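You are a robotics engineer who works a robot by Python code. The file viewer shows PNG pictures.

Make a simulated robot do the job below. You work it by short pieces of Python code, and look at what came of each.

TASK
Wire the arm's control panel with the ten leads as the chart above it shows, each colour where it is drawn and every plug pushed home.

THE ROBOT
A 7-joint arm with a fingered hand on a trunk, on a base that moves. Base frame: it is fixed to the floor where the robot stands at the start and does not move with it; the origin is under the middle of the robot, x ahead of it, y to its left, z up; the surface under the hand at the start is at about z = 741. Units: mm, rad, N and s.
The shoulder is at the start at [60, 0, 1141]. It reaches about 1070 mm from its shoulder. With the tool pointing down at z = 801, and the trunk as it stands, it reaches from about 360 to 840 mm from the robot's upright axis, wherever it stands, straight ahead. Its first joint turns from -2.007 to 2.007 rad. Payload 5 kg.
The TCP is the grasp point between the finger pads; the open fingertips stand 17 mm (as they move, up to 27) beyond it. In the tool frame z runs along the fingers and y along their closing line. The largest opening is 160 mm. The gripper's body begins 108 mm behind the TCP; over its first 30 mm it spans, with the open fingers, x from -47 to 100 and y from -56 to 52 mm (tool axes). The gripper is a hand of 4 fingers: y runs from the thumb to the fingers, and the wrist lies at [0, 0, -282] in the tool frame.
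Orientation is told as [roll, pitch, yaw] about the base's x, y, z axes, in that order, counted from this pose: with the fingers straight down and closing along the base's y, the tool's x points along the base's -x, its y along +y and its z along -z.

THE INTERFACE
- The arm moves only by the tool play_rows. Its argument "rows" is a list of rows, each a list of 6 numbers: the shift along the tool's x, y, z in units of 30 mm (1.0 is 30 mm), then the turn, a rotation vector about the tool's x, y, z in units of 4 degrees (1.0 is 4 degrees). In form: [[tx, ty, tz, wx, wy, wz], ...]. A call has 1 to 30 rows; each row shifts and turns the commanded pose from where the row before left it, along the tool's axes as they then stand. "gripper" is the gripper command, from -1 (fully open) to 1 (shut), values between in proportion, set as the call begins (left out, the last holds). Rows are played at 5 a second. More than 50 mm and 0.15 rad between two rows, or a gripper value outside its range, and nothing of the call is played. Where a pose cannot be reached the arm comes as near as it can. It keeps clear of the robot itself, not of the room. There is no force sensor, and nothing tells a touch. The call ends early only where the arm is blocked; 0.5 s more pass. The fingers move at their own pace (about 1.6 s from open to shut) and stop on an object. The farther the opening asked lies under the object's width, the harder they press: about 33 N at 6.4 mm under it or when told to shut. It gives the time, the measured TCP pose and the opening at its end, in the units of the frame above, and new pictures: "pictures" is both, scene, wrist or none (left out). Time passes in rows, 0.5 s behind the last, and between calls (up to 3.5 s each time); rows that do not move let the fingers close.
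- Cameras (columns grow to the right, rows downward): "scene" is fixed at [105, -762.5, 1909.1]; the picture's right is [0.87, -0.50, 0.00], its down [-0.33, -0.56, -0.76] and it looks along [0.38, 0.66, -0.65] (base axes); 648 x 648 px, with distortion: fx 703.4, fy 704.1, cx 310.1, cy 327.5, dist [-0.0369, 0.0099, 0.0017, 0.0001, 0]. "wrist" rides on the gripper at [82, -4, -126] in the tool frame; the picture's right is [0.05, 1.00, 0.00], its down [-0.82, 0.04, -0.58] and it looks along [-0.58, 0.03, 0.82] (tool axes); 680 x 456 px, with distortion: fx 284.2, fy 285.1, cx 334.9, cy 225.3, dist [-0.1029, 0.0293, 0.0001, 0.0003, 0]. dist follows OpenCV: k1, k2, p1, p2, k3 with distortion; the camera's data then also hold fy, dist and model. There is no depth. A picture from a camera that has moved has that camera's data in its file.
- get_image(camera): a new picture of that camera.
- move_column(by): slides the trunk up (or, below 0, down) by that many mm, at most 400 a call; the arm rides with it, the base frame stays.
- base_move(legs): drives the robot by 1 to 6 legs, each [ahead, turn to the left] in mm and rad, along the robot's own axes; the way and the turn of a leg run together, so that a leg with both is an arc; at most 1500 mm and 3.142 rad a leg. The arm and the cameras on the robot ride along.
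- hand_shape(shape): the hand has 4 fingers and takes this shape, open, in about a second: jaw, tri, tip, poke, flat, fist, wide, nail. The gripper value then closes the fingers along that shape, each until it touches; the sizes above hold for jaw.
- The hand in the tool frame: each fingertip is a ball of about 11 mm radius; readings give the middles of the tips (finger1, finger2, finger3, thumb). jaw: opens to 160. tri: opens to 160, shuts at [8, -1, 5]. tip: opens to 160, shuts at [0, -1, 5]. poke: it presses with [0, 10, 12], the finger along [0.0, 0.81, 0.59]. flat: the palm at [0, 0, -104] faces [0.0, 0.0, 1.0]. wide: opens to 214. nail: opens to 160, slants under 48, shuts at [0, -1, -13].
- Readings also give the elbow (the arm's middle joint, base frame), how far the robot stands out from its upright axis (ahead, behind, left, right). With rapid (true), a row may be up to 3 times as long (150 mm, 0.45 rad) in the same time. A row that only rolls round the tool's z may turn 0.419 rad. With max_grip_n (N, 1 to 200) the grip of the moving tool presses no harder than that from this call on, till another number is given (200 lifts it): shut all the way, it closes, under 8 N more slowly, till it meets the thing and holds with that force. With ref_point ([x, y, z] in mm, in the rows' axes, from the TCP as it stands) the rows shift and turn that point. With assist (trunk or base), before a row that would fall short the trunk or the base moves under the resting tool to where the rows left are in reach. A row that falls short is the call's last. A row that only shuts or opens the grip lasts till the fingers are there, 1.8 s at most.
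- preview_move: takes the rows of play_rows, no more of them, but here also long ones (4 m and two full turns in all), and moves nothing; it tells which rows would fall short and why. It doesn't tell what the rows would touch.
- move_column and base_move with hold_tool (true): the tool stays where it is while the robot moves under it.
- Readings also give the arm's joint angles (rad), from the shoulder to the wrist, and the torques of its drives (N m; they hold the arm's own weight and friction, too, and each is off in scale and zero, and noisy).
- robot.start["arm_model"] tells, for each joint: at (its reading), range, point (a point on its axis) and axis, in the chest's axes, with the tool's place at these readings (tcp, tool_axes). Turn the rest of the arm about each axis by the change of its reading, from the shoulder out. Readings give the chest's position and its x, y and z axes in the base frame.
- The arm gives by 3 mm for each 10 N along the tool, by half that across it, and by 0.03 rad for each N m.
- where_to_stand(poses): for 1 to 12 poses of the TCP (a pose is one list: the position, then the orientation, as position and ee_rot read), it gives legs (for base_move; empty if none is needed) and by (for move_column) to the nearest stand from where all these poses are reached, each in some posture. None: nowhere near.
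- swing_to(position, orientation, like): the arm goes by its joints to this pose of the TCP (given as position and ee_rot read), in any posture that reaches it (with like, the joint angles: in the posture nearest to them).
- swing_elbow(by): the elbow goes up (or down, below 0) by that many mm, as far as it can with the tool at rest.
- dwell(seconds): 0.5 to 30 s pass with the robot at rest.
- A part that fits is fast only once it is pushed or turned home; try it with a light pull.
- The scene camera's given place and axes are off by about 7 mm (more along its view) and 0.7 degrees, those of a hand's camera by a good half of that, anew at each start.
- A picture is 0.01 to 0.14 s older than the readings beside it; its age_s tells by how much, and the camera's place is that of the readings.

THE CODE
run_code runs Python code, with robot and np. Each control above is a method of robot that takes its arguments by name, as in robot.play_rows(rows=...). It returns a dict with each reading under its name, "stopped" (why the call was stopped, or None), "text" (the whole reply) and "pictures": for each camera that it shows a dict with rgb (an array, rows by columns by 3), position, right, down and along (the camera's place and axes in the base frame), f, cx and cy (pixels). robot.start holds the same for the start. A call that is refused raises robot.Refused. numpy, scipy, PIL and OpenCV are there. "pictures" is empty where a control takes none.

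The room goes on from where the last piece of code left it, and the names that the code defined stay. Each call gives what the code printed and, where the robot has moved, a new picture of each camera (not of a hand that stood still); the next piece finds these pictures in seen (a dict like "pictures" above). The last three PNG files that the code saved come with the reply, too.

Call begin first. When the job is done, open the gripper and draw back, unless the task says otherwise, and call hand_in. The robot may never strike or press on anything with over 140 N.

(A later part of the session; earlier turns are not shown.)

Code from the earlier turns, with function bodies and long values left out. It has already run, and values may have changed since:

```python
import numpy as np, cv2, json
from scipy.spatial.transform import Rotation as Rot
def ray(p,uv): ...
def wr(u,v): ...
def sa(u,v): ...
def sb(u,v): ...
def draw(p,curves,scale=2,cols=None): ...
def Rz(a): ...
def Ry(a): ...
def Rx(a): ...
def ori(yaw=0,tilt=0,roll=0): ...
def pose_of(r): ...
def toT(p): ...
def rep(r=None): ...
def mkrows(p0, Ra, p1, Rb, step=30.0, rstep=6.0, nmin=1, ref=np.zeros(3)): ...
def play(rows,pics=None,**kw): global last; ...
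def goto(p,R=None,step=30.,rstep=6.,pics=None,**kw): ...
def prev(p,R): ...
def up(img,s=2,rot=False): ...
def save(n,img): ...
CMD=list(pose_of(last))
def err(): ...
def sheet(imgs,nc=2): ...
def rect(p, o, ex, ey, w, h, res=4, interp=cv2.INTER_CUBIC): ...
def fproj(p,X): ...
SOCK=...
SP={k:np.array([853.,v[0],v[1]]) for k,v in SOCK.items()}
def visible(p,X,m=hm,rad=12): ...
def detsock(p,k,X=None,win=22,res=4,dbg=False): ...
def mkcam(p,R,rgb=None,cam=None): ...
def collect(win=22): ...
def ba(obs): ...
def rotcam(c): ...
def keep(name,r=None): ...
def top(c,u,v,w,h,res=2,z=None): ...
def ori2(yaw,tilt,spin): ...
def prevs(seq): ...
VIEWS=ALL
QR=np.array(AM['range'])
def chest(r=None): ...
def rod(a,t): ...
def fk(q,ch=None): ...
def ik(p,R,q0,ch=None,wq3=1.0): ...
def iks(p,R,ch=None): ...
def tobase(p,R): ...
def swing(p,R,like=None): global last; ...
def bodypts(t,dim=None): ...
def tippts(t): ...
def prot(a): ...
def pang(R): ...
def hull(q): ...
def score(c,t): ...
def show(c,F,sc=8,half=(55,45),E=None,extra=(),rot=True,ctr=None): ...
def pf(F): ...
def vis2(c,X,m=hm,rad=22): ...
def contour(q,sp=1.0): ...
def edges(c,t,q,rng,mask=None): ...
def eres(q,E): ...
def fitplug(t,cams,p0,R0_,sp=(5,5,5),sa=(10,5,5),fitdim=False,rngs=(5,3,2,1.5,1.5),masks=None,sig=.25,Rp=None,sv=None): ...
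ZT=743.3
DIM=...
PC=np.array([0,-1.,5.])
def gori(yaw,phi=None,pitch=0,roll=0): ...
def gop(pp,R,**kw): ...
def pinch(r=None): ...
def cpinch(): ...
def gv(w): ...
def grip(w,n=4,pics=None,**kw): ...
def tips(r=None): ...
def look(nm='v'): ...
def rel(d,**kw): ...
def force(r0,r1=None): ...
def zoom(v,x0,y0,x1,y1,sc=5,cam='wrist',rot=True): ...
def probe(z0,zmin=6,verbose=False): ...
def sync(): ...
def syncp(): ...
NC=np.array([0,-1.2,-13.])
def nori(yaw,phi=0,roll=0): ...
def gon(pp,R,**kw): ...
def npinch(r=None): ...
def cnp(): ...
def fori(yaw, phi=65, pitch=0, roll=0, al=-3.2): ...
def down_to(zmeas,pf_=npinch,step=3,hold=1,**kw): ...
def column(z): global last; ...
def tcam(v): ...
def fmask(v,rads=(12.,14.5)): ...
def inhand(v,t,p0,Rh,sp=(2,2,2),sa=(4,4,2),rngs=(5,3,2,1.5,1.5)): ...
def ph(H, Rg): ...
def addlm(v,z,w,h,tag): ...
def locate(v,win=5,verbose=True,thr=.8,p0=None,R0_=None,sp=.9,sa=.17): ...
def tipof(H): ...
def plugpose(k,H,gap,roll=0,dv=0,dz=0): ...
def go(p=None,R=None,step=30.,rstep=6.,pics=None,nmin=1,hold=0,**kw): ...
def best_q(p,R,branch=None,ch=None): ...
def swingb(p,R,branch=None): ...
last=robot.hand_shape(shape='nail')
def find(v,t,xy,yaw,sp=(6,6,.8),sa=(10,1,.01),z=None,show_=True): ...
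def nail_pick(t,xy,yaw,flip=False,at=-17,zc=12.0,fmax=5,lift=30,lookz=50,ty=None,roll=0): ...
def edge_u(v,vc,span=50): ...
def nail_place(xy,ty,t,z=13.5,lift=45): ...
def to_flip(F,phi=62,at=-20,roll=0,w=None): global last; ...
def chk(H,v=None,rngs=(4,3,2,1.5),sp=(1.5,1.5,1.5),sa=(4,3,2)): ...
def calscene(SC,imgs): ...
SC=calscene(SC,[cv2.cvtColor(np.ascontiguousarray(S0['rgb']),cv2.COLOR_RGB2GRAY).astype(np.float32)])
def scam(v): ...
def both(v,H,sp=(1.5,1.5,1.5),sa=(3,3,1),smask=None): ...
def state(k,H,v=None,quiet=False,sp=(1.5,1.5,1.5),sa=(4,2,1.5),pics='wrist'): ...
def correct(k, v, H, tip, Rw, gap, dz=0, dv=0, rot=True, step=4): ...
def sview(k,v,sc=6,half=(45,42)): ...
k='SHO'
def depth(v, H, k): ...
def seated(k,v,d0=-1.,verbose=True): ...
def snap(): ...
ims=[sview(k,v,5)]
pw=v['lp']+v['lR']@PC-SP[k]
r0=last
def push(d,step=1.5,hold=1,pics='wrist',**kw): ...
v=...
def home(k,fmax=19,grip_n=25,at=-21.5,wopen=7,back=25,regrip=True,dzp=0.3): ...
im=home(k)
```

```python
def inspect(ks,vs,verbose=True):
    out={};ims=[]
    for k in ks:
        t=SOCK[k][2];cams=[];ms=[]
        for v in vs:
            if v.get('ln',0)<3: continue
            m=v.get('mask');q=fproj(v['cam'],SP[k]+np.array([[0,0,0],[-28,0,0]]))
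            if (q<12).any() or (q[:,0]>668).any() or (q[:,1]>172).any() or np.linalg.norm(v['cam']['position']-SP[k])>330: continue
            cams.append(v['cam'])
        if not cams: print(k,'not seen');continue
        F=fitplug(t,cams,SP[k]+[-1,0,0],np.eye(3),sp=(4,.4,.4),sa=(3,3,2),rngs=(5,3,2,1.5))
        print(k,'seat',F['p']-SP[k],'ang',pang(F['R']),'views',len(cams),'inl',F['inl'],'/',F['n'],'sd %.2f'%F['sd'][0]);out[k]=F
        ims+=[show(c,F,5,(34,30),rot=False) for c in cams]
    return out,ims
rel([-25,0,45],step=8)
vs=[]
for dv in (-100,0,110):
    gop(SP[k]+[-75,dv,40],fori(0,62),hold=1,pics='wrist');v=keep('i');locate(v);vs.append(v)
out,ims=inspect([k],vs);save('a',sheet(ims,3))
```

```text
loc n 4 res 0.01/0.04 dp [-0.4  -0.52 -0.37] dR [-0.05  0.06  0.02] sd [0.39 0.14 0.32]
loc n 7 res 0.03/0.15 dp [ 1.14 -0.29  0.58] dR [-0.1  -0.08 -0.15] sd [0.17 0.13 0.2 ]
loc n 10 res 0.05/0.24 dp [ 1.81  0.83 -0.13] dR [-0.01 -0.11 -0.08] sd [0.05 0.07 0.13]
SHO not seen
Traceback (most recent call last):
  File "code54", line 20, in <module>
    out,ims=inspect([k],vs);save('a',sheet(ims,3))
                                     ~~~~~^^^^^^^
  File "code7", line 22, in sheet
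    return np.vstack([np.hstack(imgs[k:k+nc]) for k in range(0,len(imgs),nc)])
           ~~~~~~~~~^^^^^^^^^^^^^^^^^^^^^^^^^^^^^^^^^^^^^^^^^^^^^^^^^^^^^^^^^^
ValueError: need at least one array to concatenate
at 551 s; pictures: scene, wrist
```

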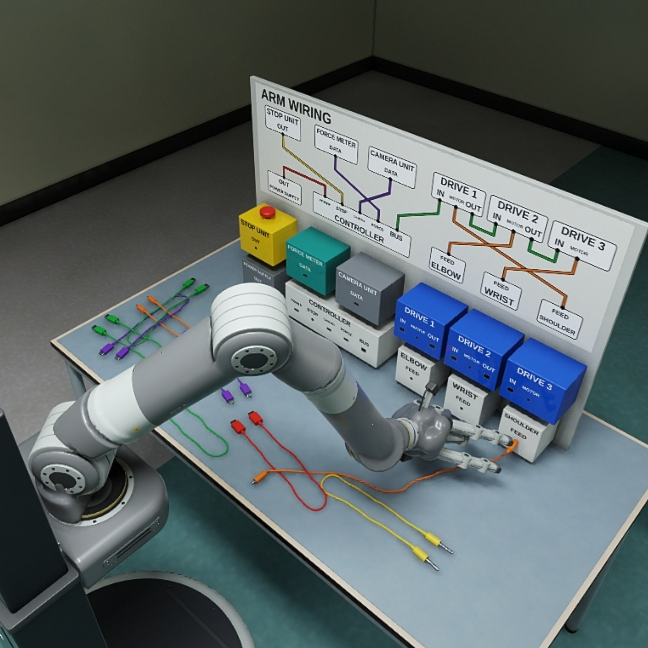

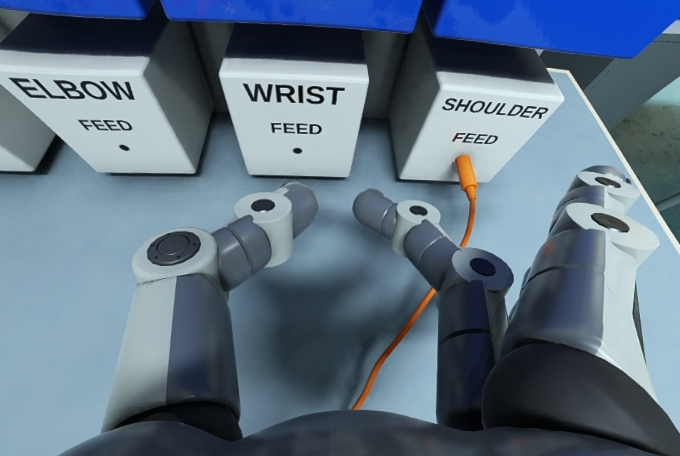

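```python
def inspect(ks,vs,ymax=195):
    out={};ims=[]
    for k in ks:
        t=SOCK[k][2];cams=[]
        for v in vs:
            if v.get('ln',0)<3: continue
            q=fproj(v['cam'],SP[k]+np.array([[0,0,0],[-28,0,0]]))
            if (q<12).any() or (q[:,0]>560).any() or (q[:,1]>ymax).any() or np.linalg.norm(v['cam']['position']-SP[k])>300: continue
            cams.append(v['cam'])
        if not cams: print(k,'not seen');continue
        F=fitplug(t,cams,SP[k]+[-1,0,0],np.eye(3),sp=(4,.4,.4),sa=(3,3,2),rngs=(5,3,2,1.5))
        print(k,'seat',F['p']-SP[k],'ang',pang(F['R']),'views',len(cams),'inl',F['inl'],'/',F['n'],'sd %.2f'%F['sd'][0]);out[k]=F
        ims+=[show(c,F,6,(34,30),rot=False) for c in cams]
    return out,ims
out,ims=inspect([k],vs);save('a',sheet(ims,3))
```

```text
SHO seat [-0.76 -0.16  0.08] ang [ 0.93  3.77 -0.22] views 3 inl 274 / 276 sd 0.08
at 551 s; pictures: a.png
```

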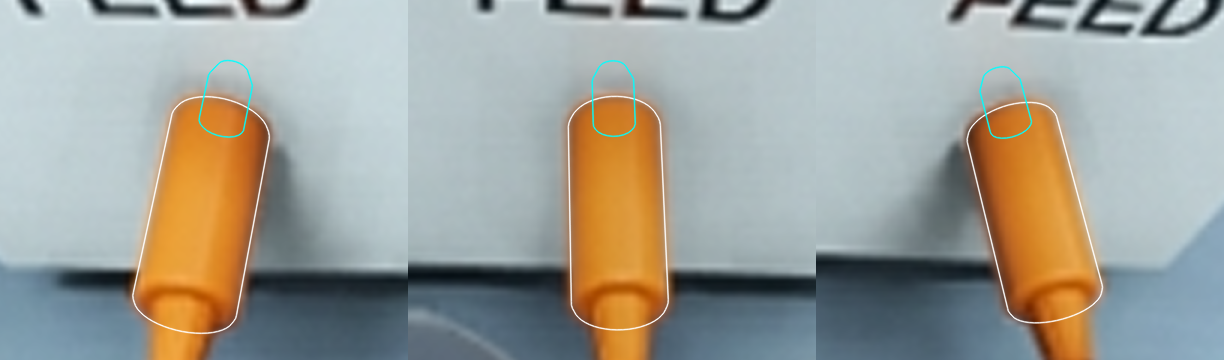

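```python
def set_shape(sh,w):
    global last
    if last['shape']!=sh: last=robot.hand_shape(shape=sh)
    grip(w,2,max_grip_n=200)
def clear_up(z=930,umax=700):
    p=CMD[0].copy();p[0]=min(p[0],umax);p[2]=max(p[2],z);go(p,step=25)
def scene_top(u=640,v=0,w=1340,h=540,res=1.0,name='b',img=None):
    if img is None: img=robot.get_image(camera='scene')['pictures']['scene']['rgb']
    im=top(dict(SC,rgb=img),u,v,w,h,res)
    for vv_ in range(-600,601,100):
        x=int((v+w/2-vv_)*res)
        if 0<=x<im.shape[1]: cv2.line(im,(x,im.shape[0]-8),(x,im.shape[0]),(255,255,255),1);cv2.putText(im,str(vv_),(x-16,im.shape[0]-10),0,.4,(255,255,255),1)
    for uu in range(400,901,100):
        y=int((u+h/2-uu)*res)
        if 0<=y<im.shape[0]: cv2.line(im,(0,y),(8,y),(255,255,255),1);cv2.putText(im,str(uu),(10,y+4),0,.4,(255,255,255),1)
    if name: save(name,im)
    return im
clear_up(950,650);set_shape('nail',28)
swingb(np.array([480,200,930.]),nori(-94),1)
F=nail_pick('G',(455,303.8),86,flip=True,at=-15)
print(last['joint angles'])
```

```text
swing [-0.305, 0.012, 0.243, 2.238, -0.288, 1.042, 0.361] [-0.2  0.6 -0.5] [-0.14 -0.28 -0.29]
G p [456.08 298.48 749.75] ang [85.91  0.05  0.  ] dim [27.9 15.6 13.   2.2] n 108 101 mad 0.18 sd [0.07 0.26 0.56 0.32 0.97 0.01]
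down 16.9 [-1.15  0.69  8.01]
shut 9.7
up 8.4
[-0.525, 0.403, 0.25, 2.255, -0.358, 0.581, 0.871]
at 573 s; pictures: scene, wrist, a.png
```

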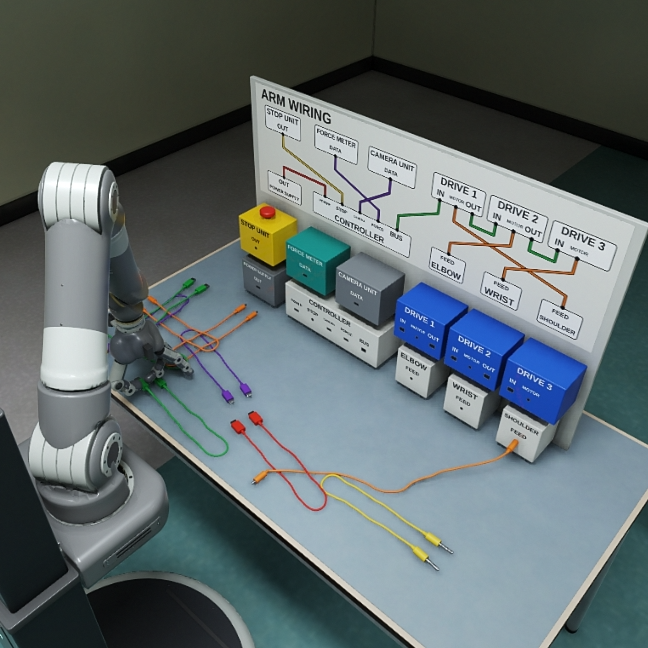

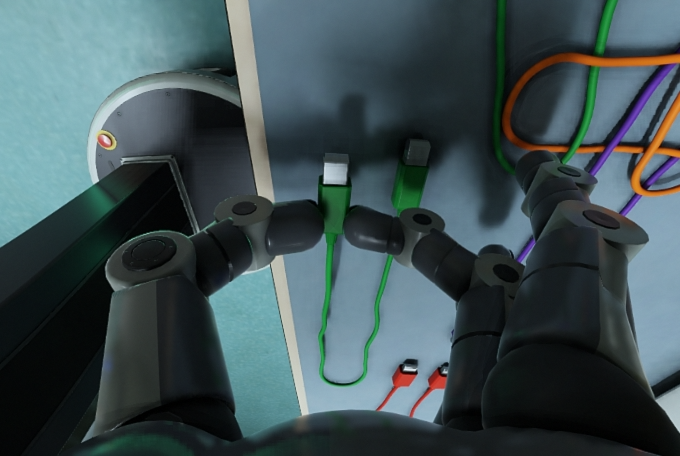

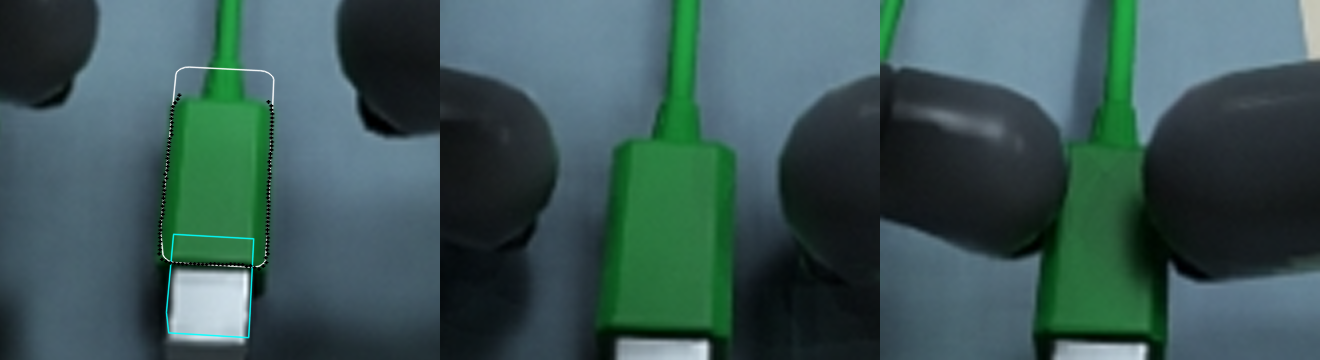

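```python
_fitplug=fitplug
def fitplug(t,cams,p0,R0_,masks=None,**kw):
    ms=[]
    for i,c in enumerate(cams):
        m=None if masks is None or masks[i] is None else masks[i].copy()
        if (c['position']-p0)@R0_[:,0]>-5:
            if m is None: m=np.zeros(c['rgb'].shape[:2],np.uint8)
            tp=tippts(t)*[1,1.1,1.1];tp=np.vstack([tp,tp[tp[:,0]==0]-[4,0,0]])
            cv2.fillConvexPoly(m,np.round(hull(fproj(c,p0+tp@R0_.T))).astype(np.int32),1)
        ms.append(m)
    return _fitplug(t,cams,p0,R0_,masks=ms,**kw)
def find(v,t,xy,yaw,sp=(6,6,.8),sa=(10,1,.01),z=None,show_=True):
    F=fitplug(t,[v['cam']],np.r_[xy[:2],ZT+DIM[t][2]/2 if z is None else z],prot([yaw,0,0]),sp=sp,sa=sa,rngs=(10,7,5,3))
    Fs=[fitplug(t,[v['cam']],np.r_[(F['p']+d*F['R'][:,0])[:2],ZT+DIM[t][2]/2 if z is None else z],prot([pang(F['R'])[0],0,0]),sp=sp,sa=sa,rngs=(4,3,2,1.5)) for d in (0,-4,4)]
    F=max(Fs,key=lambda F:F['inl'])
    if show_: pf(F)
    return F
gon([540,200,ZT+110],nori(-130),step=20);gon([680,60,ZT+80],nori(-190),step=20)
v=nail_place((735,-10),-205,'G',z=16.5)
F=find(v,'G',(753,-18),-25)
def to_tip(F,phi=40,at=-21.5,roll=0,w=None,lookz=50):
    t=F['t'];y=pang(F['R'])[0];c=F['p']+at*F['R'][:,0];R=gori(y,phi,roll=roll)
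    clear_up(900,720);set_shape('tip',w or DIM[t][1]+14)
    swingb(np.r_[min(c[0],720),c[1],900.],R,1)
    gop(np.r_[c[:2],ZT+lookz],R,pics='both',hold=2);v=keep('pre')
    return v,find(v,t,F['p'],y)
clear_up(900,700);column(860)
v,F=to_tip(F,roll=-1.5);print(last['joint angles'])
save('a',show(v['cam'],F,6,E=F['E'][0]))
```

```text
G p [750.68 -16.39 749.59] ang [-24.3   0.1   0. ] dim [27.9 15.6 13.   2.2] n 99 98 mad 0.16 sd [0.32 0.15 0.57 0.26 0.96 0.01]
swing [-0.206, -0.044, -0.072, 2.061, -0.798, 0.679, -0.771] [ 0.16  0.01 -0.6 ] [-0.11  0.04 -0.13]
G p [751.34 -14.49 750.25] ang [-24.06  -0.02  -0.  ] dim [27.9 15.6 13.   2.2] n 96 91 mad 0.24 sd [0.82 0.36 0.47 0.33 0.92 0.01]
[-0.218, 0.11, -0.089, 2.182, -1.087, 0.445, -0.304]
at 599 s; pictures: scene, wrist, a.png
```

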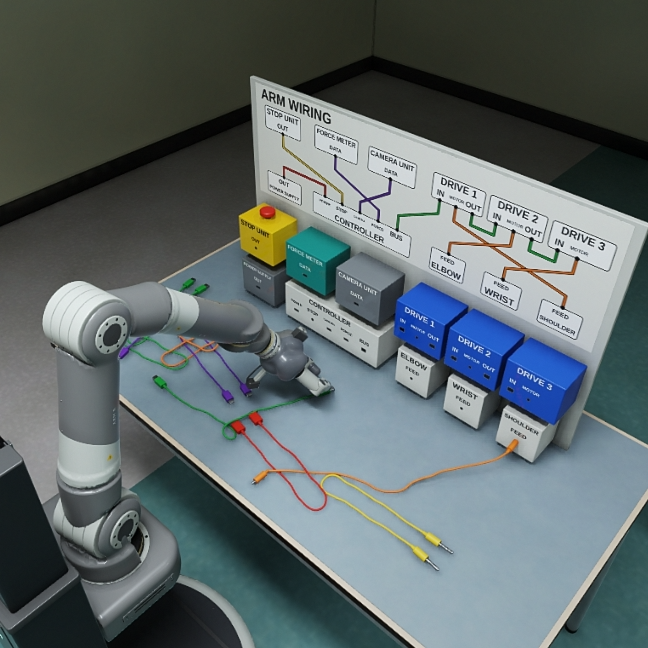

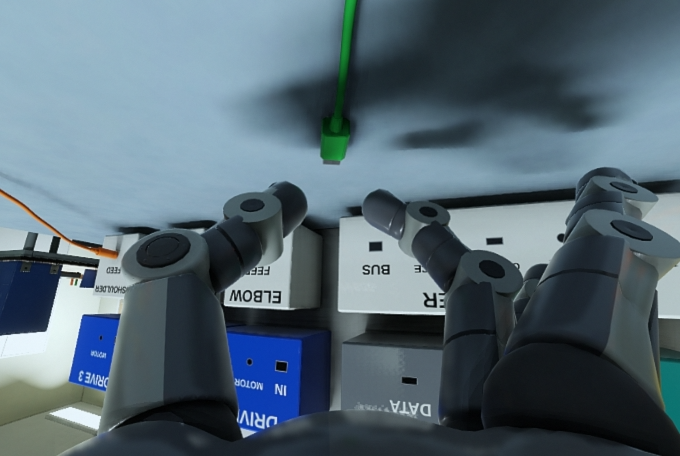

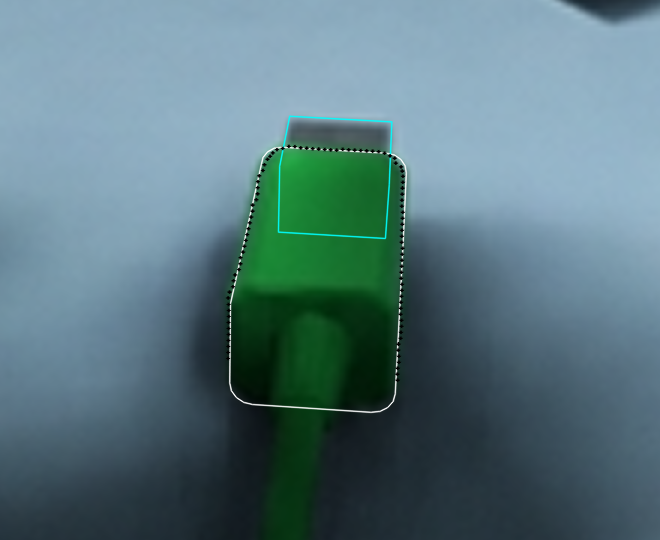

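```python
vtop=[w for w in VIEWS if w['name']=='x'][-1];vpre=v
locate(vtop);locate(vpre)
F=find(vpre,'G',F['p'],-24)
tgt=F['p']-21.5*F['R'][:,0];d=tgt-(vpre['lp']+vpre['lR']@PC);d[2]=0
RG=gori(0,40,roll=-1.5)
pp=cpinch()+d;pp[2]=ZT+22;gop(pp,Rz(pang(F['R'])[0])@RG,step=10,hold=1);r0=last
for i in range(8):
    rel([0,0,-1.6]);f=force(r0);print('%.1f %.1f'%(cpinch()[2]-ZT,pinch()[2]-ZT),f,tips()[:,2]-ZT)
    if f[2]>2.5: break
a=look();locate(a)
cams=[vtop['cam'],vpre['cam'],a['cam']]
Fd=fitplug('G',cams,F['p'],F['R'],sp=(3,3,3),sa=(3,.2,.2),fitdim=True,rngs=(4,3,2,1.5),sv=[.25]*3,masks=[fmask(w) for w in (vtop,vpre,a)]);pf(Fd);print(Fd['sd'][6:10],Fd['p'][2]-Fd['dim'][2]/2)
save('a',np.hstack([show(c,Fd,6,(36,42),E=E) for c,E in zip(cams,Fd['E'])]))
```

```text
locate: too few marks
loc n 12 res 0.06/0.22 dp [-1.7  -1.34 -1.18] dR [-0.01 -0.11 -0.01] sd [0.18 0.19 0.24]
G p [748.7  -15.39 749.68] ang [-23.86  -0.05  -0.  ] dim [27.9 15.6 13.   2.2] n 96 90 mad 0.23 sd [0.73 0.3  0.42 0.34 0.91 0.01]
20.4 21.8 [-0.52 -0.07  0.76] [19.96 20.89 58.57 21.13]
18.8 19.3 [-0.44 -0.08  0.66] [17.46 18.39 56.07 18.63]
17.2 18.2 [-0.06 -0.13  0.6 ] [16.52 17.38 55.04 17.63]
15.6 16.3 [0.03 0.04 0.43] [14.62 15.48 53.14 15.73]
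14.0 14.0 [ 1.4  -0.17 -0.33] [11.97 13.05 50.58 13.37]
12.4 13.9 [-0.11 -0.08  2.66] [11.87 12.95 50.48 13.27]
loc n 8 res 0.05/0.13 dp [ 0.38 -1.47  0.7 ] dR [ 0.    0.05 -0.07] sd [0.45 0.27 0.29]
G p [750.64 -16.28 749.22] ang [-24.15  -0.1   -0.05] dim [28.35 15.68 12.21  2.76] n 298 295 mad 0.18 sd [0.58 0.28 0.24 0.16 0.2  0.19]
[0.7  0.06 0.29 0.19] 743.1129372005571
at 603 s; pictures: scene, wrist, a.png
```

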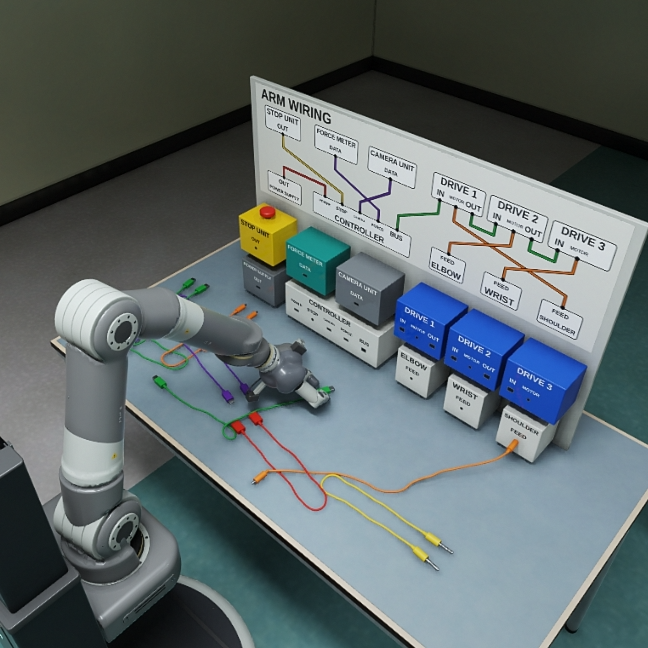

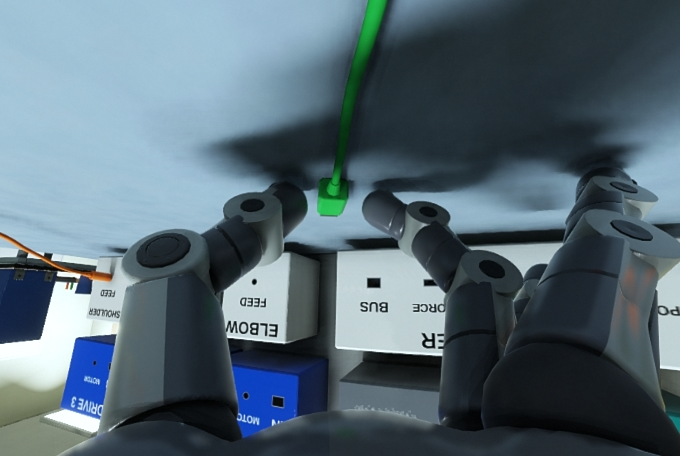

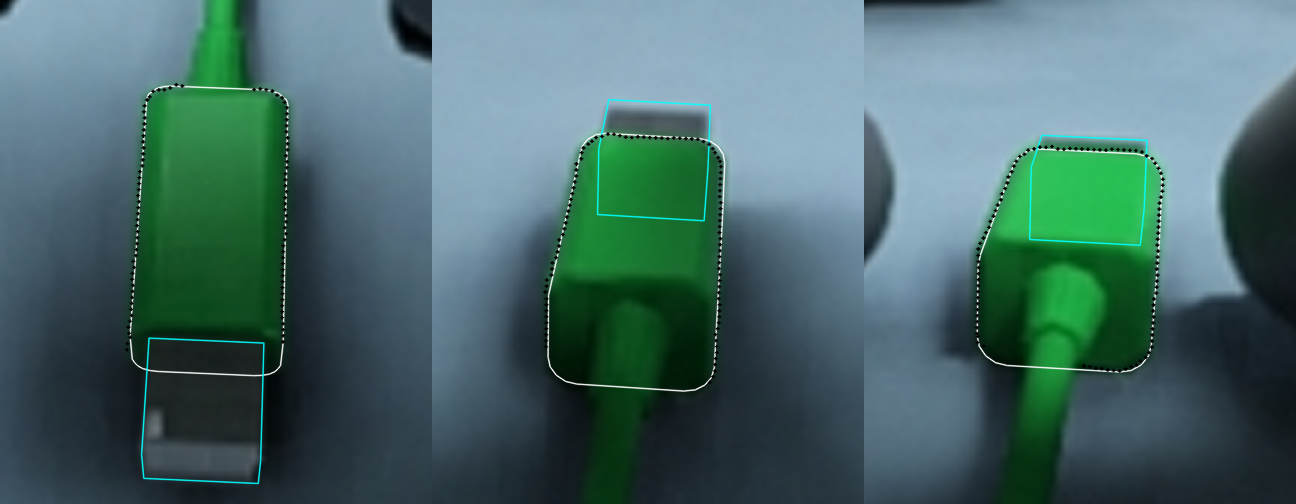

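```python
DIM['G']=[28.,15.7,12.1,2.8];ZT=743.2
F=find(a,'G',Fd['p'],-24.1,sp=(2,2,.3),sa=(2,.2,.2))
rel([0,0,-1.5])
grip(None,8,pics='wrist',max_grip_n=6);b=keep('x');print(last['opening'],last['fingertips'],pinch()[2]-ZT,force(r0))
rel([0,0,34],step=4,pics='both',hold=2);c=keep('x');print(last['opening'],last['fingertips'],pinch()[2]-ZT,force(r0))
p0=a['lR'].T@(F['p']-a['lp']);Rh=a['lR'].T@F['R']
ph(dict(F,p=p0,R=Rh),RG)
Hb=inhand(b,'G',p0,Rh);ph(Hb,RG);H=inhand(c,'G',Hb['p'],Hb['R']);ph(H,RG)
save('a',np.hstack([show(tcam(w),h,7,(45,35),E=h['E'][0]) for w,h in ((b,Hb),(c,H))]))
```

```text
G p [750.86 -16.34 749.38] ang [-24.16   0.08  -0.01] dim [28.  15.7 12.1  2.8] n 103 103 mad 0.15 sd [0.47 0.21 0.17 0.23 0.18 0.19]
8.4 [[30.0, 115.1, -5.8], [0.1, 10.7, 5.0], [-29.7, 98.8, 2.7], [0.2, -21.2, 5.1]] 14.646162465034877 [ 0.16 -0.34  6.88]
0.1 [[30.0, 101.0, 2.2], [0.1, 6.4, 6.2], [-29.8, 104.8, 0.4], [0.1, -12.2, 4.1]] 45.1554903731718 [-2.69  0.06  1.77]
in hand: front [24.69 -0.18 -8.46] ang [-0.1   0.11  0.21] n 103 103 mad 0.15 sd [0.47 0.21 0.17 0.23 0.18 0.19]
in hand: front [24.57 -1.55 -9.05] ang [ 2.92  1.03 -0.07] n 27 27 mad 0.03 sd [1.88 1.24 0.56 2.66 0.83 1.44]
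in hand: front [24.57 -1.55 -9.05] ang [ 2.92  1.03 -0.07] n 0 0 mad 9.00 sd [2. 2. 2. 4. 4. 2.]
at 609 s; pictures: scene, wrist, a.png
```

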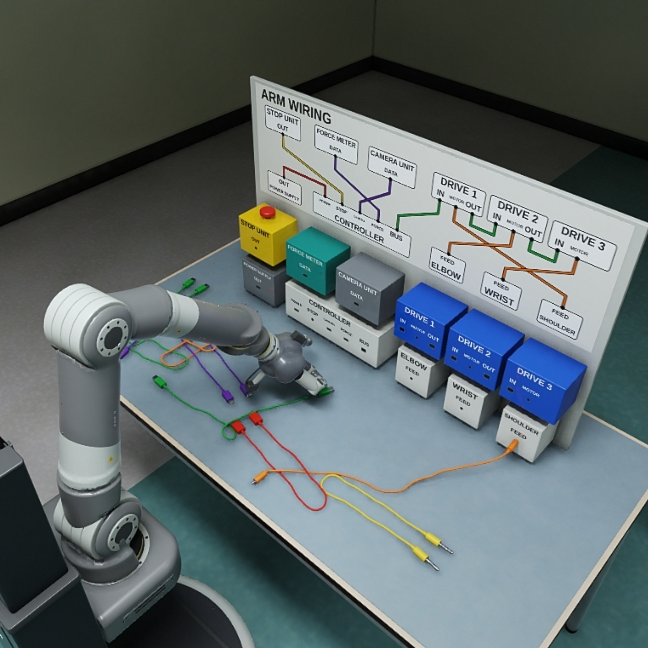

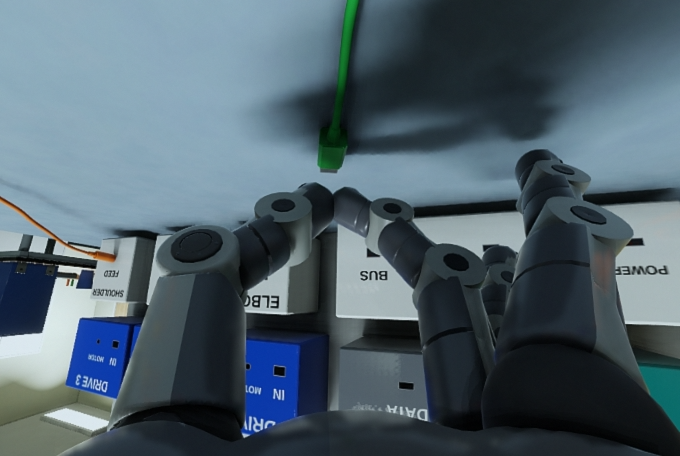

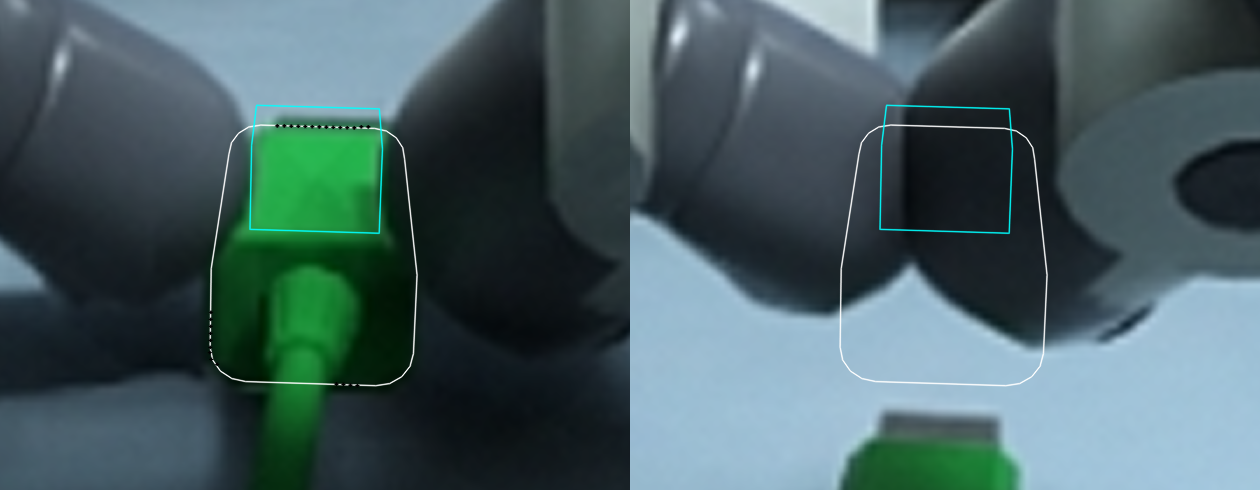

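```python
c0=mkcam(np.zeros(3),np.eye(3))
def onx(uv,x):
    d=ray(c0,uv)[0];o=c0['position'];return o+d*(x-o[0])/d[0]
print('thumb dist',onx((268,205),13.3),onx((240,205),13.3),onx((297,205),13.3))
print('thumb mid',onx((182,244),16),onx((141,250),16),onx((222,245),16))
print('f2 dist',onx((402,209),11),onx((382,209),11),onx((424,211),11))
print('f2 mid',onx((465,264),12),onx((437,264),12),onx((495,266),12))
print('f1 open dist',onx((609,182),41),'mid',onx((611,223),42))
print('f1 squeezed dist',onx((558,167),41),'mid',onx((592,216),42))
rel([-30,0,90],gripper=gv(30),max_grip_n=200);syncp()
go([560,-150,1000],gori(0,10));im=scene_top()
```

```text
thumb dist [ 13.3  -30.21 -18.57] [ 13.3  -42.42 -19.69] [ 13.3  -17.47 -17.38]
thumb mid [ 16.   -54.16 -51.02] [ 16.   -66.81 -55.32] [ 16.   -40.09 -50.4 ]
f2 dist [ 11.    31.43 -12.31] [ 11.    21.69 -13.28] [ 11.    41.99 -13.  ]
f2 mid [ 12.    47.77 -50.19] [ 12.    36.77 -50.73] [ 12.    59.53 -50.74]
f1 open dist [ 41.   105.68 -32.02] mid [ 42.    77.14 -63.96]
f1 squeezed dist [ 41.    91.28 -20.57] mid [ 42.    73.61 -60.68]
at 613 s; pictures: scene, wrist, b.png
```

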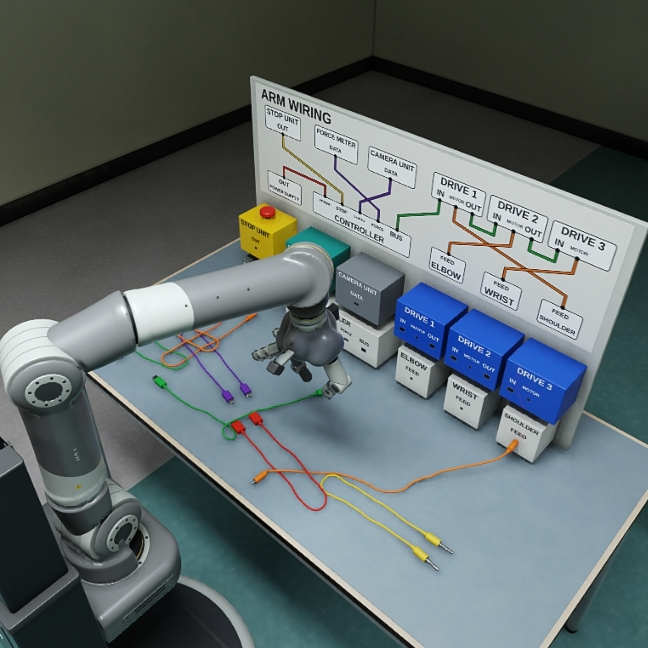

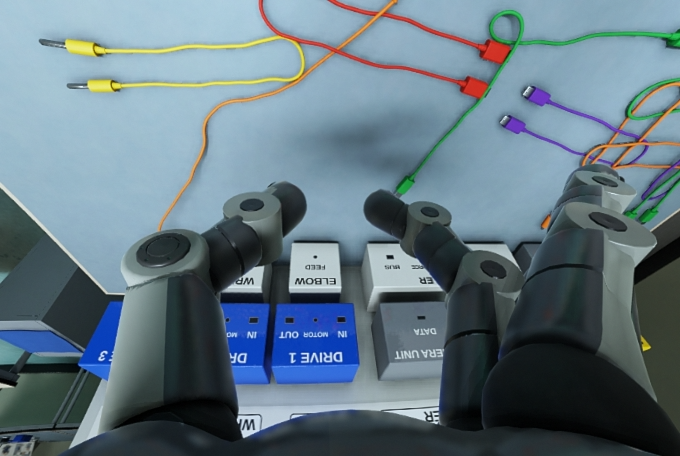

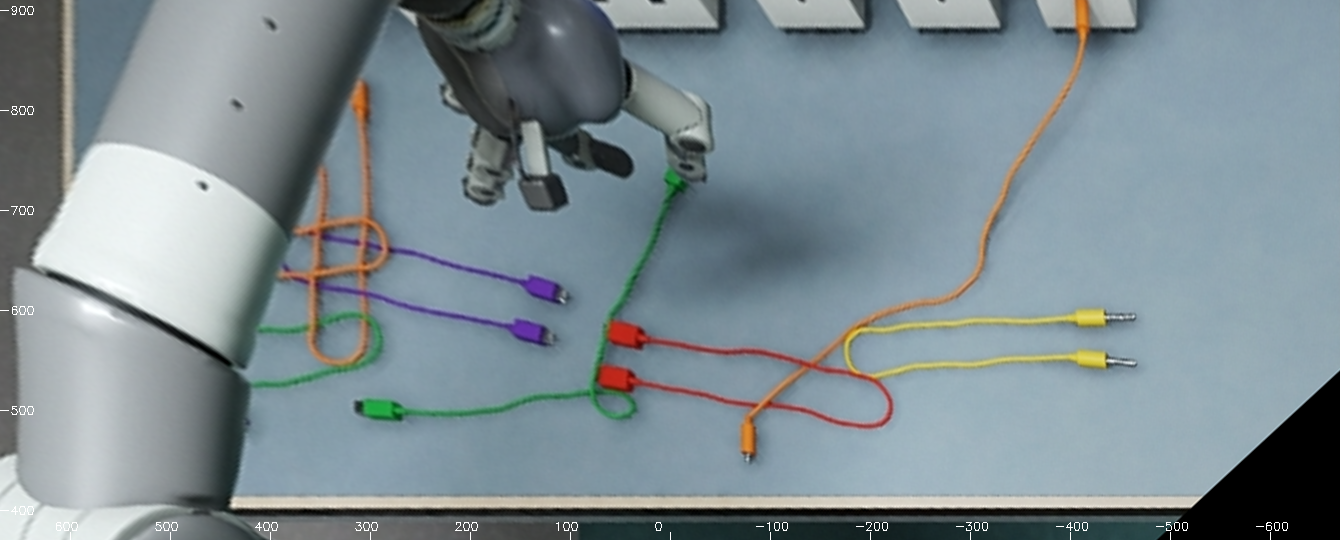

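```python
def track(q,poses,ch=None):
    ch=ch or chest();q=np.array(q,float);mg=9;s6=9;qs=[]
    for p,R in poses:
        for it in range(12):
            pp,RR,pts,J=fk(q,ch)
            e=np.r_[(p-pp)/300,Rot.from_matrix(R@RR.T).as_rotvec(),-.02*q[2]]
            A=np.vstack([J[:3]/300,J[3:],[0,0,.02,0,0,0,0]])
            dq=np.linalg.solve(A.T@A+1e-5*np.eye(7),A.T@e);n=np.abs(dq).max()
            q=q+dq*min(1,.3/max(n,1e-9))
            if n<2e-3: break
        if np.linalg.norm(e[:6])>.02: return -9,0,qs
        mg=min(mg,np.minimum(q-QR[:,0],QR[:,1]-q)[[0,1,3,4,6]].min());s6=min(s6,abs(q[5]));qs.append(q.copy())
    return mg,s6,qs
def dens(way,step=60,rstep=15):
    out=[way[0]]
    for (p0,Ra),(p1,Rb) in zip(way[:-1],way[1:]):
        rv=Rot.from_matrix(Ra.T@Rb).as_rotvec();n=max(1,int(np.ceil(np.linalg.norm(np.array(p1)-p0)/step)),int(np.ceil(np.degrees(np.linalg.norm(rv))/rstep)))
        out+=[(np.array(p0)+(np.array(p1)-p0)*i/n,Ra@Rot.from_rotvec(rv*i/n).as_matrix()) for i in range(1,n+1)]
    return [(np.array(p,float),R) for p,R in out]
def plan(way,czs=(800,900,1000,1100,1200),show_=True):
    P=dens(way);res=[]
    for cz in czs:
        ch=chest();ch=(np.r_[ch[0][:2],cz],ch[1])
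        for q in iks(*P[0],ch):
            if abs(q[2])>.3: continue
            mg,s6,qs=track(q,P,ch)
            if mg>-1: res.append((min(mg,.45)+.8*min(s6,.7),cz,q,mg,s6,qs[-1]))
    res.sort(key=lambda r:-(r[0]-(5 if r[3]<.05 else 0)-.0002*abs(r[1]-last['chest position'][2])))
    if show_:
        for r in res[:2]: print('plan cz',r[1],'margin %.2f q6min %.2f'%(r[3],r[4]),r[2],r[5])
    return res
def nway(pts):
    # pts: (u,v,height of pinch over table,tool yaw) with unwrapped yaw
    out=[]
    for a,b in zip(pts[:-1],pts[1:]):
        n=max(1,int(np.ceil(abs(b[3]-a[3])/60)))
        for i in range(0 if not out else 1,n+1):
            x=np.array(a,float)+(np.array(b,float)-a)*i/n;R=nori(x[3]);out.append((np.array([x[0],x[1],ZT+x[2]])-R@NC,R))
    return out
for fl in (0,180):
    for turn in (-24+284,-100):
        print(fl,turn);plan(nway([(720,-10,200,-24+fl),(735,-10,13,-24+fl),(560,100,250,(turn-24)/2+fl),(445,-60,13,turn+fl)]))
```

```text
0 260
plan cz 800 margin 0.03 q6min 1.25 [ 0.03  0.35 -0.    1.17 -2.48 -1.99  2.63] [ 0.23 -0.28 -0.    2.37 -2.8  -1.25 -2.84]
plan cz 900 margin -0.05 q6min 0.86 [ 0.03  0.34 -0.    1.43 -2.65 -1.64  2.46] [ 0.23 -0.11 -0.    2.51 -2.92 -0.86 -2.96]
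0 -100
plan cz 900 margin 0.06 q6min 0.86 [ 0.03  0.34 -0.    1.43 -0.49  1.64 -1.66] [ 0.23 -0.11 -0.    2.51 -0.23  0.86 -0.27]
plan cz 1200 margin 0.10 q6min 0.07 [ 0.03  0.66 -0.    1.75 -0.22  0.84 -1.39] [ 0.23  0.87  0.    2.45  0.05 -0.2   0.01]
180 260
plan cz 900 margin -0.41 q6min 0.86 [ 0.04  0.34 -0.    1.43 -0.49  1.64  1.47] [ 0.23 -0.11 -0.    2.52 -0.23  0.86 -3.41]
plan cz 1000 margin -0.29 q6min 0.45 [ 0.04  0.4  -0.    1.61 -0.38  1.34  1.59] [ 0.23  0.17  0.    2.58 -0.11  0.45 -3.3 ]
180 -100
plan cz 900 margin 0.05 q6min 0.86 [ 0.04  0.34 -0.    1.43 -0.49  1.64  1.47] [ 0.23 -0.11 -0.    2.52 -0.23  0.86  2.87]
plan cz 800 margin 0.02 q6min 1.25 [ 0.04  0.35 -0.    1.17 -0.66  1.99  1.31] [ 0.23 -0.29 -0.    2.37 -0.35  1.25  2.75]
at 613 s; pictures: none, as the robot has not moved
```

```python
def base(d):
    global last
    last=robot.base_move(legs=[[float(d),0]]);sync();print('base',chest()[0],last['robot x, y, heading'],last['stopped'])
base(-80)
for fl in (0,180):
    print(fl);plan(nway([(500,285,180,86+fl),(500,285,13,86+fl),(520,150,200,0+fl),(445,-200,13,-110+fl)]))
```

```text
base [ 20.42  -0.45 859.7 ] [20.8, 9.9, 0.299] None
0
plan cz 1000 margin 0.19 q6min 0.62 [-0.59  0.29  0.    1.82 -0.33  1.21 -2.81] [ 0.51  0.39 -0.    2.22 -0.16  0.62 -0.31]
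plan cz 900 margin 0.09 q6min 0.92 [-0.59  0.21  0.    1.66 -0.44  1.51 -2.91] [ 0.51  0.18 -0.    2.17 -0.24  0.92 -0.4 ]
180
plan cz 900 margin 0.26 q6min 0.92 [-0.58  0.21 -0.    1.66 -0.44  1.51  0.22] [ 0.51  0.18 -0.    2.17 -0.24  0.92  2.75]
plan cz 800 margin 0.25 q6min 1.24 [-0.58  0.19 -0.    1.43 -0.58  1.84  0.08] [ 0.51  0.04 -0.    2.05 -0.34  1.24  2.65]
at 614 s; pictures: scene, wrist
```

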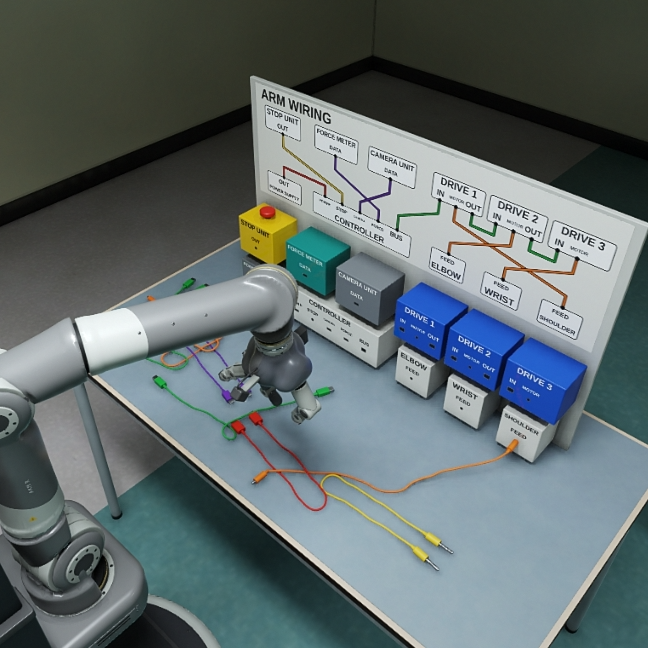

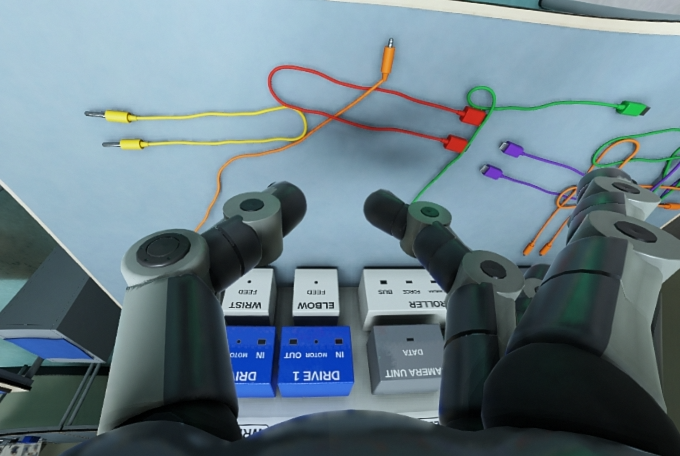

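```python
def start_at(way,res=None,shape=None,w=None):
    res=res or plan(way)
    if not res or res[0][3]<.03: raise RuntimeError('no plan')
    r=res[0]
    clear_up(max(900,CMD[0][2]),720)
    if shape: set_shape(shape,w)
    column(r[1])
    swing(way[0][0],way[0][1],r[2]);print('swing',last['joint angles'],*err())
def carry(pts,step=20):
    for p,R in nway(pts)[1:]: go(p,R,step=step)
    print('carried',last['joint angles'],last['opening'])
    if last['opening']<2: raise RuntimeError('empty')
start_at(nway([(500,285,180,-94),(500,285,13,-94),(520,150,200,-180),(440,-300,13,-290)]),shape='nail',w=28)
F=nail_pick('G',(501,301),88,flip=True,at=-15)
carry([(500,285,45,-92),(530,130,220,-170),(480,-150,150,-270),(452,-260,50,-288)])
v=nail_place((438,-300),-288,'G',z=13.5)
F=find(v,'G',(433,-314),-108)
save('b',show(v['cam'],F,4,E=F['E'][0]))
```

```text
plan cz 1000 margin 0.35 q6min 0.70 [-0.58  0.29 -0.    1.81 -0.33  1.22  0.33] [ 0.71  0.47 -0.    2.06 -0.18  0.7   2.61]
plan cz 900 margin 0.32 q6min 0.98 [-0.58  0.21 -0.    1.66 -0.44  1.51  0.22] [ 0.71  0.29 -0.    2.01 -0.26  0.98  2.54]
swing [-0.613, 0.293, -0.031, 1.815, -0.33, 1.216, 0.328] [ 0.12  1.2  -0.1 ] [-0.29 -0.09 -0.06]
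G p [500.24 299.86 750.23] ang [86.18 -0.13 -0.  ] dim [28.  15.7 12.1  2.8] n 96 96 mad 0.17 sd [0.08 0.39 0.55 0.27 0.96 0.01]
down 13.3 [-0.66 -0.8   1.61]
shut 10.3
up 10.3
carried [0.047, 0.457, -0.672, 2.101, 0.213, 0.841, 2.246] 10.3
G p [ 434.49 -315.09  749.53] ang [-108.37    0.01    0.  ] dim [28.  15.7 12.1  2.8] n 103 103 mad 0.17 sd [0.11 0.33 0.54 0.25 0.95 0.01]
at 652 s; pictures: scene, wrist, a.png, b.png
```

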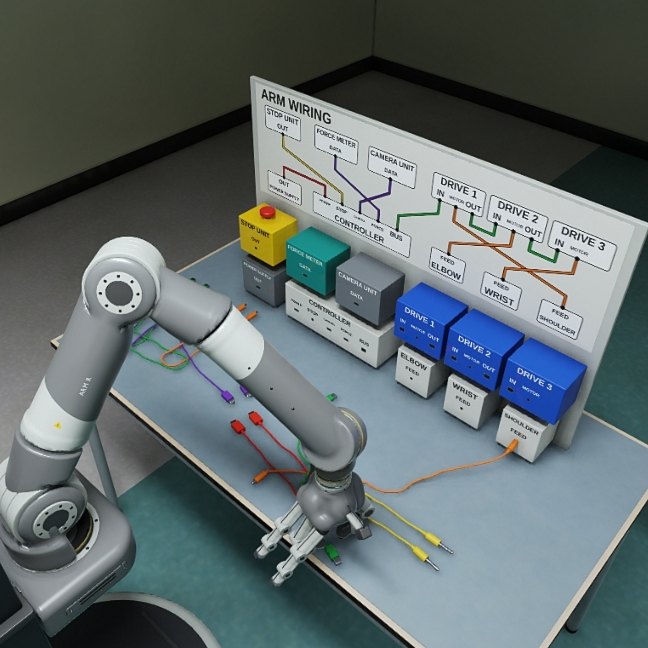

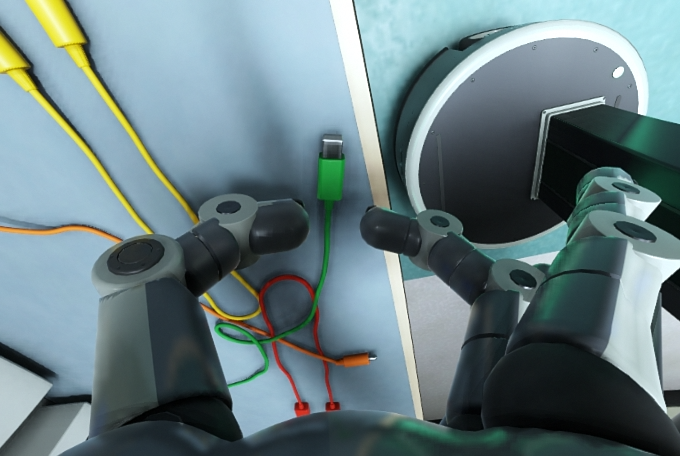

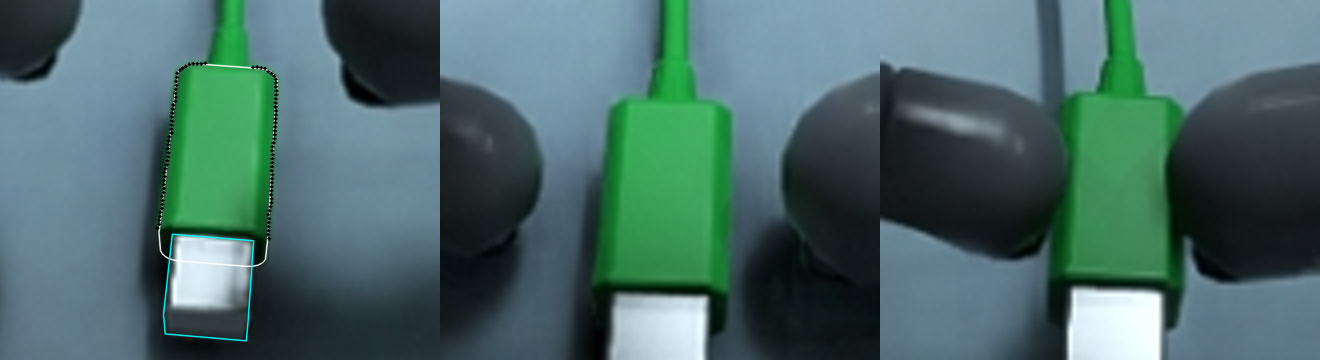

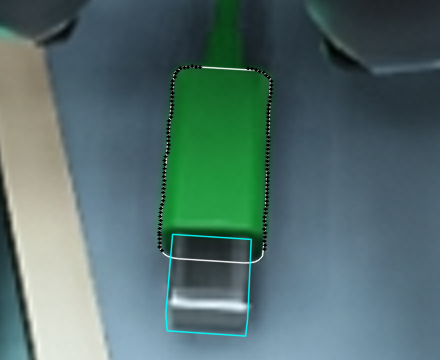

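```python
def fway(F,k,phi=62):
    y=pang(F['R'])[0];c=F['p']-21*F['R'][:,0];R=fori(y,phi);R1=fori(0,phi);S=SP[k]
    return [(np.r_[c[:2],900.],R),(np.r_[c[:2],ZT+12],R),(np.r_[c[:2],ZT+90],R),(np.array([600,(c[1]+S[1])/2,max(870,S[2]+20)]),fori(y/2,phi)),(S+[-130,0,45],R1),(S+[-22,0,5],R1)]
def to_flip(F,k,phi=62,at=-21,roll=2.5,w=None,czs=(900,1000,1100,1200)):
    way=fway(F,k,phi);res=plan(way,czs)
    start_at(way,res,'tip',w or DIM[F['t']][1]+16)
    y=pang(F['R'])[0];c=F['p']+at*F['R'][:,0]
    gop(np.r_[c[:2],ZT+45],fori(y,phi,roll=roll),pics='both',hold=2);v=keep('pre')
    return v,find(v,F['t'],F['p'],y)
def flat_pick(v,F,phi=62,at=-21,roll=2.5,zc=8.3,f1=5,f2=12):
    global RG
    t=F['t'];y=pang(F['R'])[0]
    tgt=F['p']+at*F['R'][:,0];d=tgt-pinch();d[2]=0;pp=cpinch()+d;pp[2]=cpinch()[2]-(pinch()[2]-ZT)+19
    RG=fori(0,phi,roll=roll)
    gop(pp,Rz(y)@RG,step=10,hold=1);r0=last
    down_to(zc,pinch,step=2.5,pics='wrist');a=keep('x');print('down %.1f'%(pinch()[2]-ZT),force(r0),tips()[:,2]-ZT)
    Fa=find(a,t,F['p'],y,sp=(3,3,1),sa=(3,.3,.3));p0=a['R'].T@(Fa['p']-a['p']);Rh=a['R'].T@Fa['R'];ph(dict(Fa,p=p0,R=Rh),RG)
    grip(None,7,pics='wrist',max_grip_n=f1);b=keep('x');print('shut',last['opening'],'%.1f'%(pinch()[2]-ZT),force(r0))
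    rel([0,0,25],step=4,hold=0);syncp();grip(None,3,max_grip_n=f2,pics='both');c=keep('x');print('up',last['opening'])
    Hb=inhand(b,t,p0,Rh,sp=(2,3,1),sa=(3,1,2));ph(Hb,RG);H=inhand(c,t,Hb['p'],Hb['R'],sp=(1.5,1.5,1.5),sa=(3,2,3));ph(H,RG)
    save('a',np.hstack([show(tcam(w),h,5,(44,44),E=h['E'][0],rot=False) for w,h in ((a,dict(Fa,p=p0,R=Rh)),(b,Hb),(c,H))]))
    if H['inl']<25: raise RuntimeError('lost')
    return H
k='CBUS'
v,F=to_flip(F,k)
H=flat_pick(v,F)
```

```text
plan cz 1200 margin 0.39 q6min 0.94 [ 0.15  0.91 -0.    2.    2.3  -1.36  1.68] [ 0.01  1.22 -0.    1.64  0.33 -0.94  1.77]
plan cz 1100 margin 0.28 q6min 0.84 [ 0.15  0.67 -0.    2.08  2.39 -1.43  1.54] [ 0.01  0.99 -0.    1.79  0.31 -0.84  1.72]
swing [0.101, 0.911, -0.058, 2.004, 2.32, -1.312, 1.651] [-0.97  0.03  0.5 ] [-0.07 -0.06  0.1 ]
G p [ 436.57 -313.74  750.3 ] ang [-108.2    -0.66   -0.  ] dim [28.  15.7 12.1  2.8] n 108 108 mad 0.17 sd [0.14 0.3  0.55 0.27 0.97 0.01]
down 11.1 [-0.5   0.08  4.87] [43.51 10.08 -8.68 12.47]
G p [ 435.71 -313.    750.08] ang [-108.49   -0.1    -0.03] dim [28.  15.7 12.1  2.8] n 130 130 mad 0.11 sd [0.12 0.24 0.36 0.21 0.3  0.29]
in hand: front [21.02 -0.5  -4.21] ang [-0.09 -0.17 -0.4 ] n 130 130 mad 0.11 sd [0.12 0.24 0.36 0.21 0.3  0.29]
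shut 14.0 11.9 [ 2.6  -1.94  5.77]
up 14.2
in hand: front [20.12 -4.27 -4.85] ang [ 2.37 -0.55  0.57] n 74 74 mad 0.05 sd [0.38 0.08 0.49 0.39 0.97 1.05]
in hand: front [19.84 -5.32 -5.38] ang [ 2.19 -0.88  0.26] n 74 71 mad 0.11 sd [0.44 0.11 0.46 0.45 1.73 1.37]
at 674 s; pictures: scene, wrist, a.png
```

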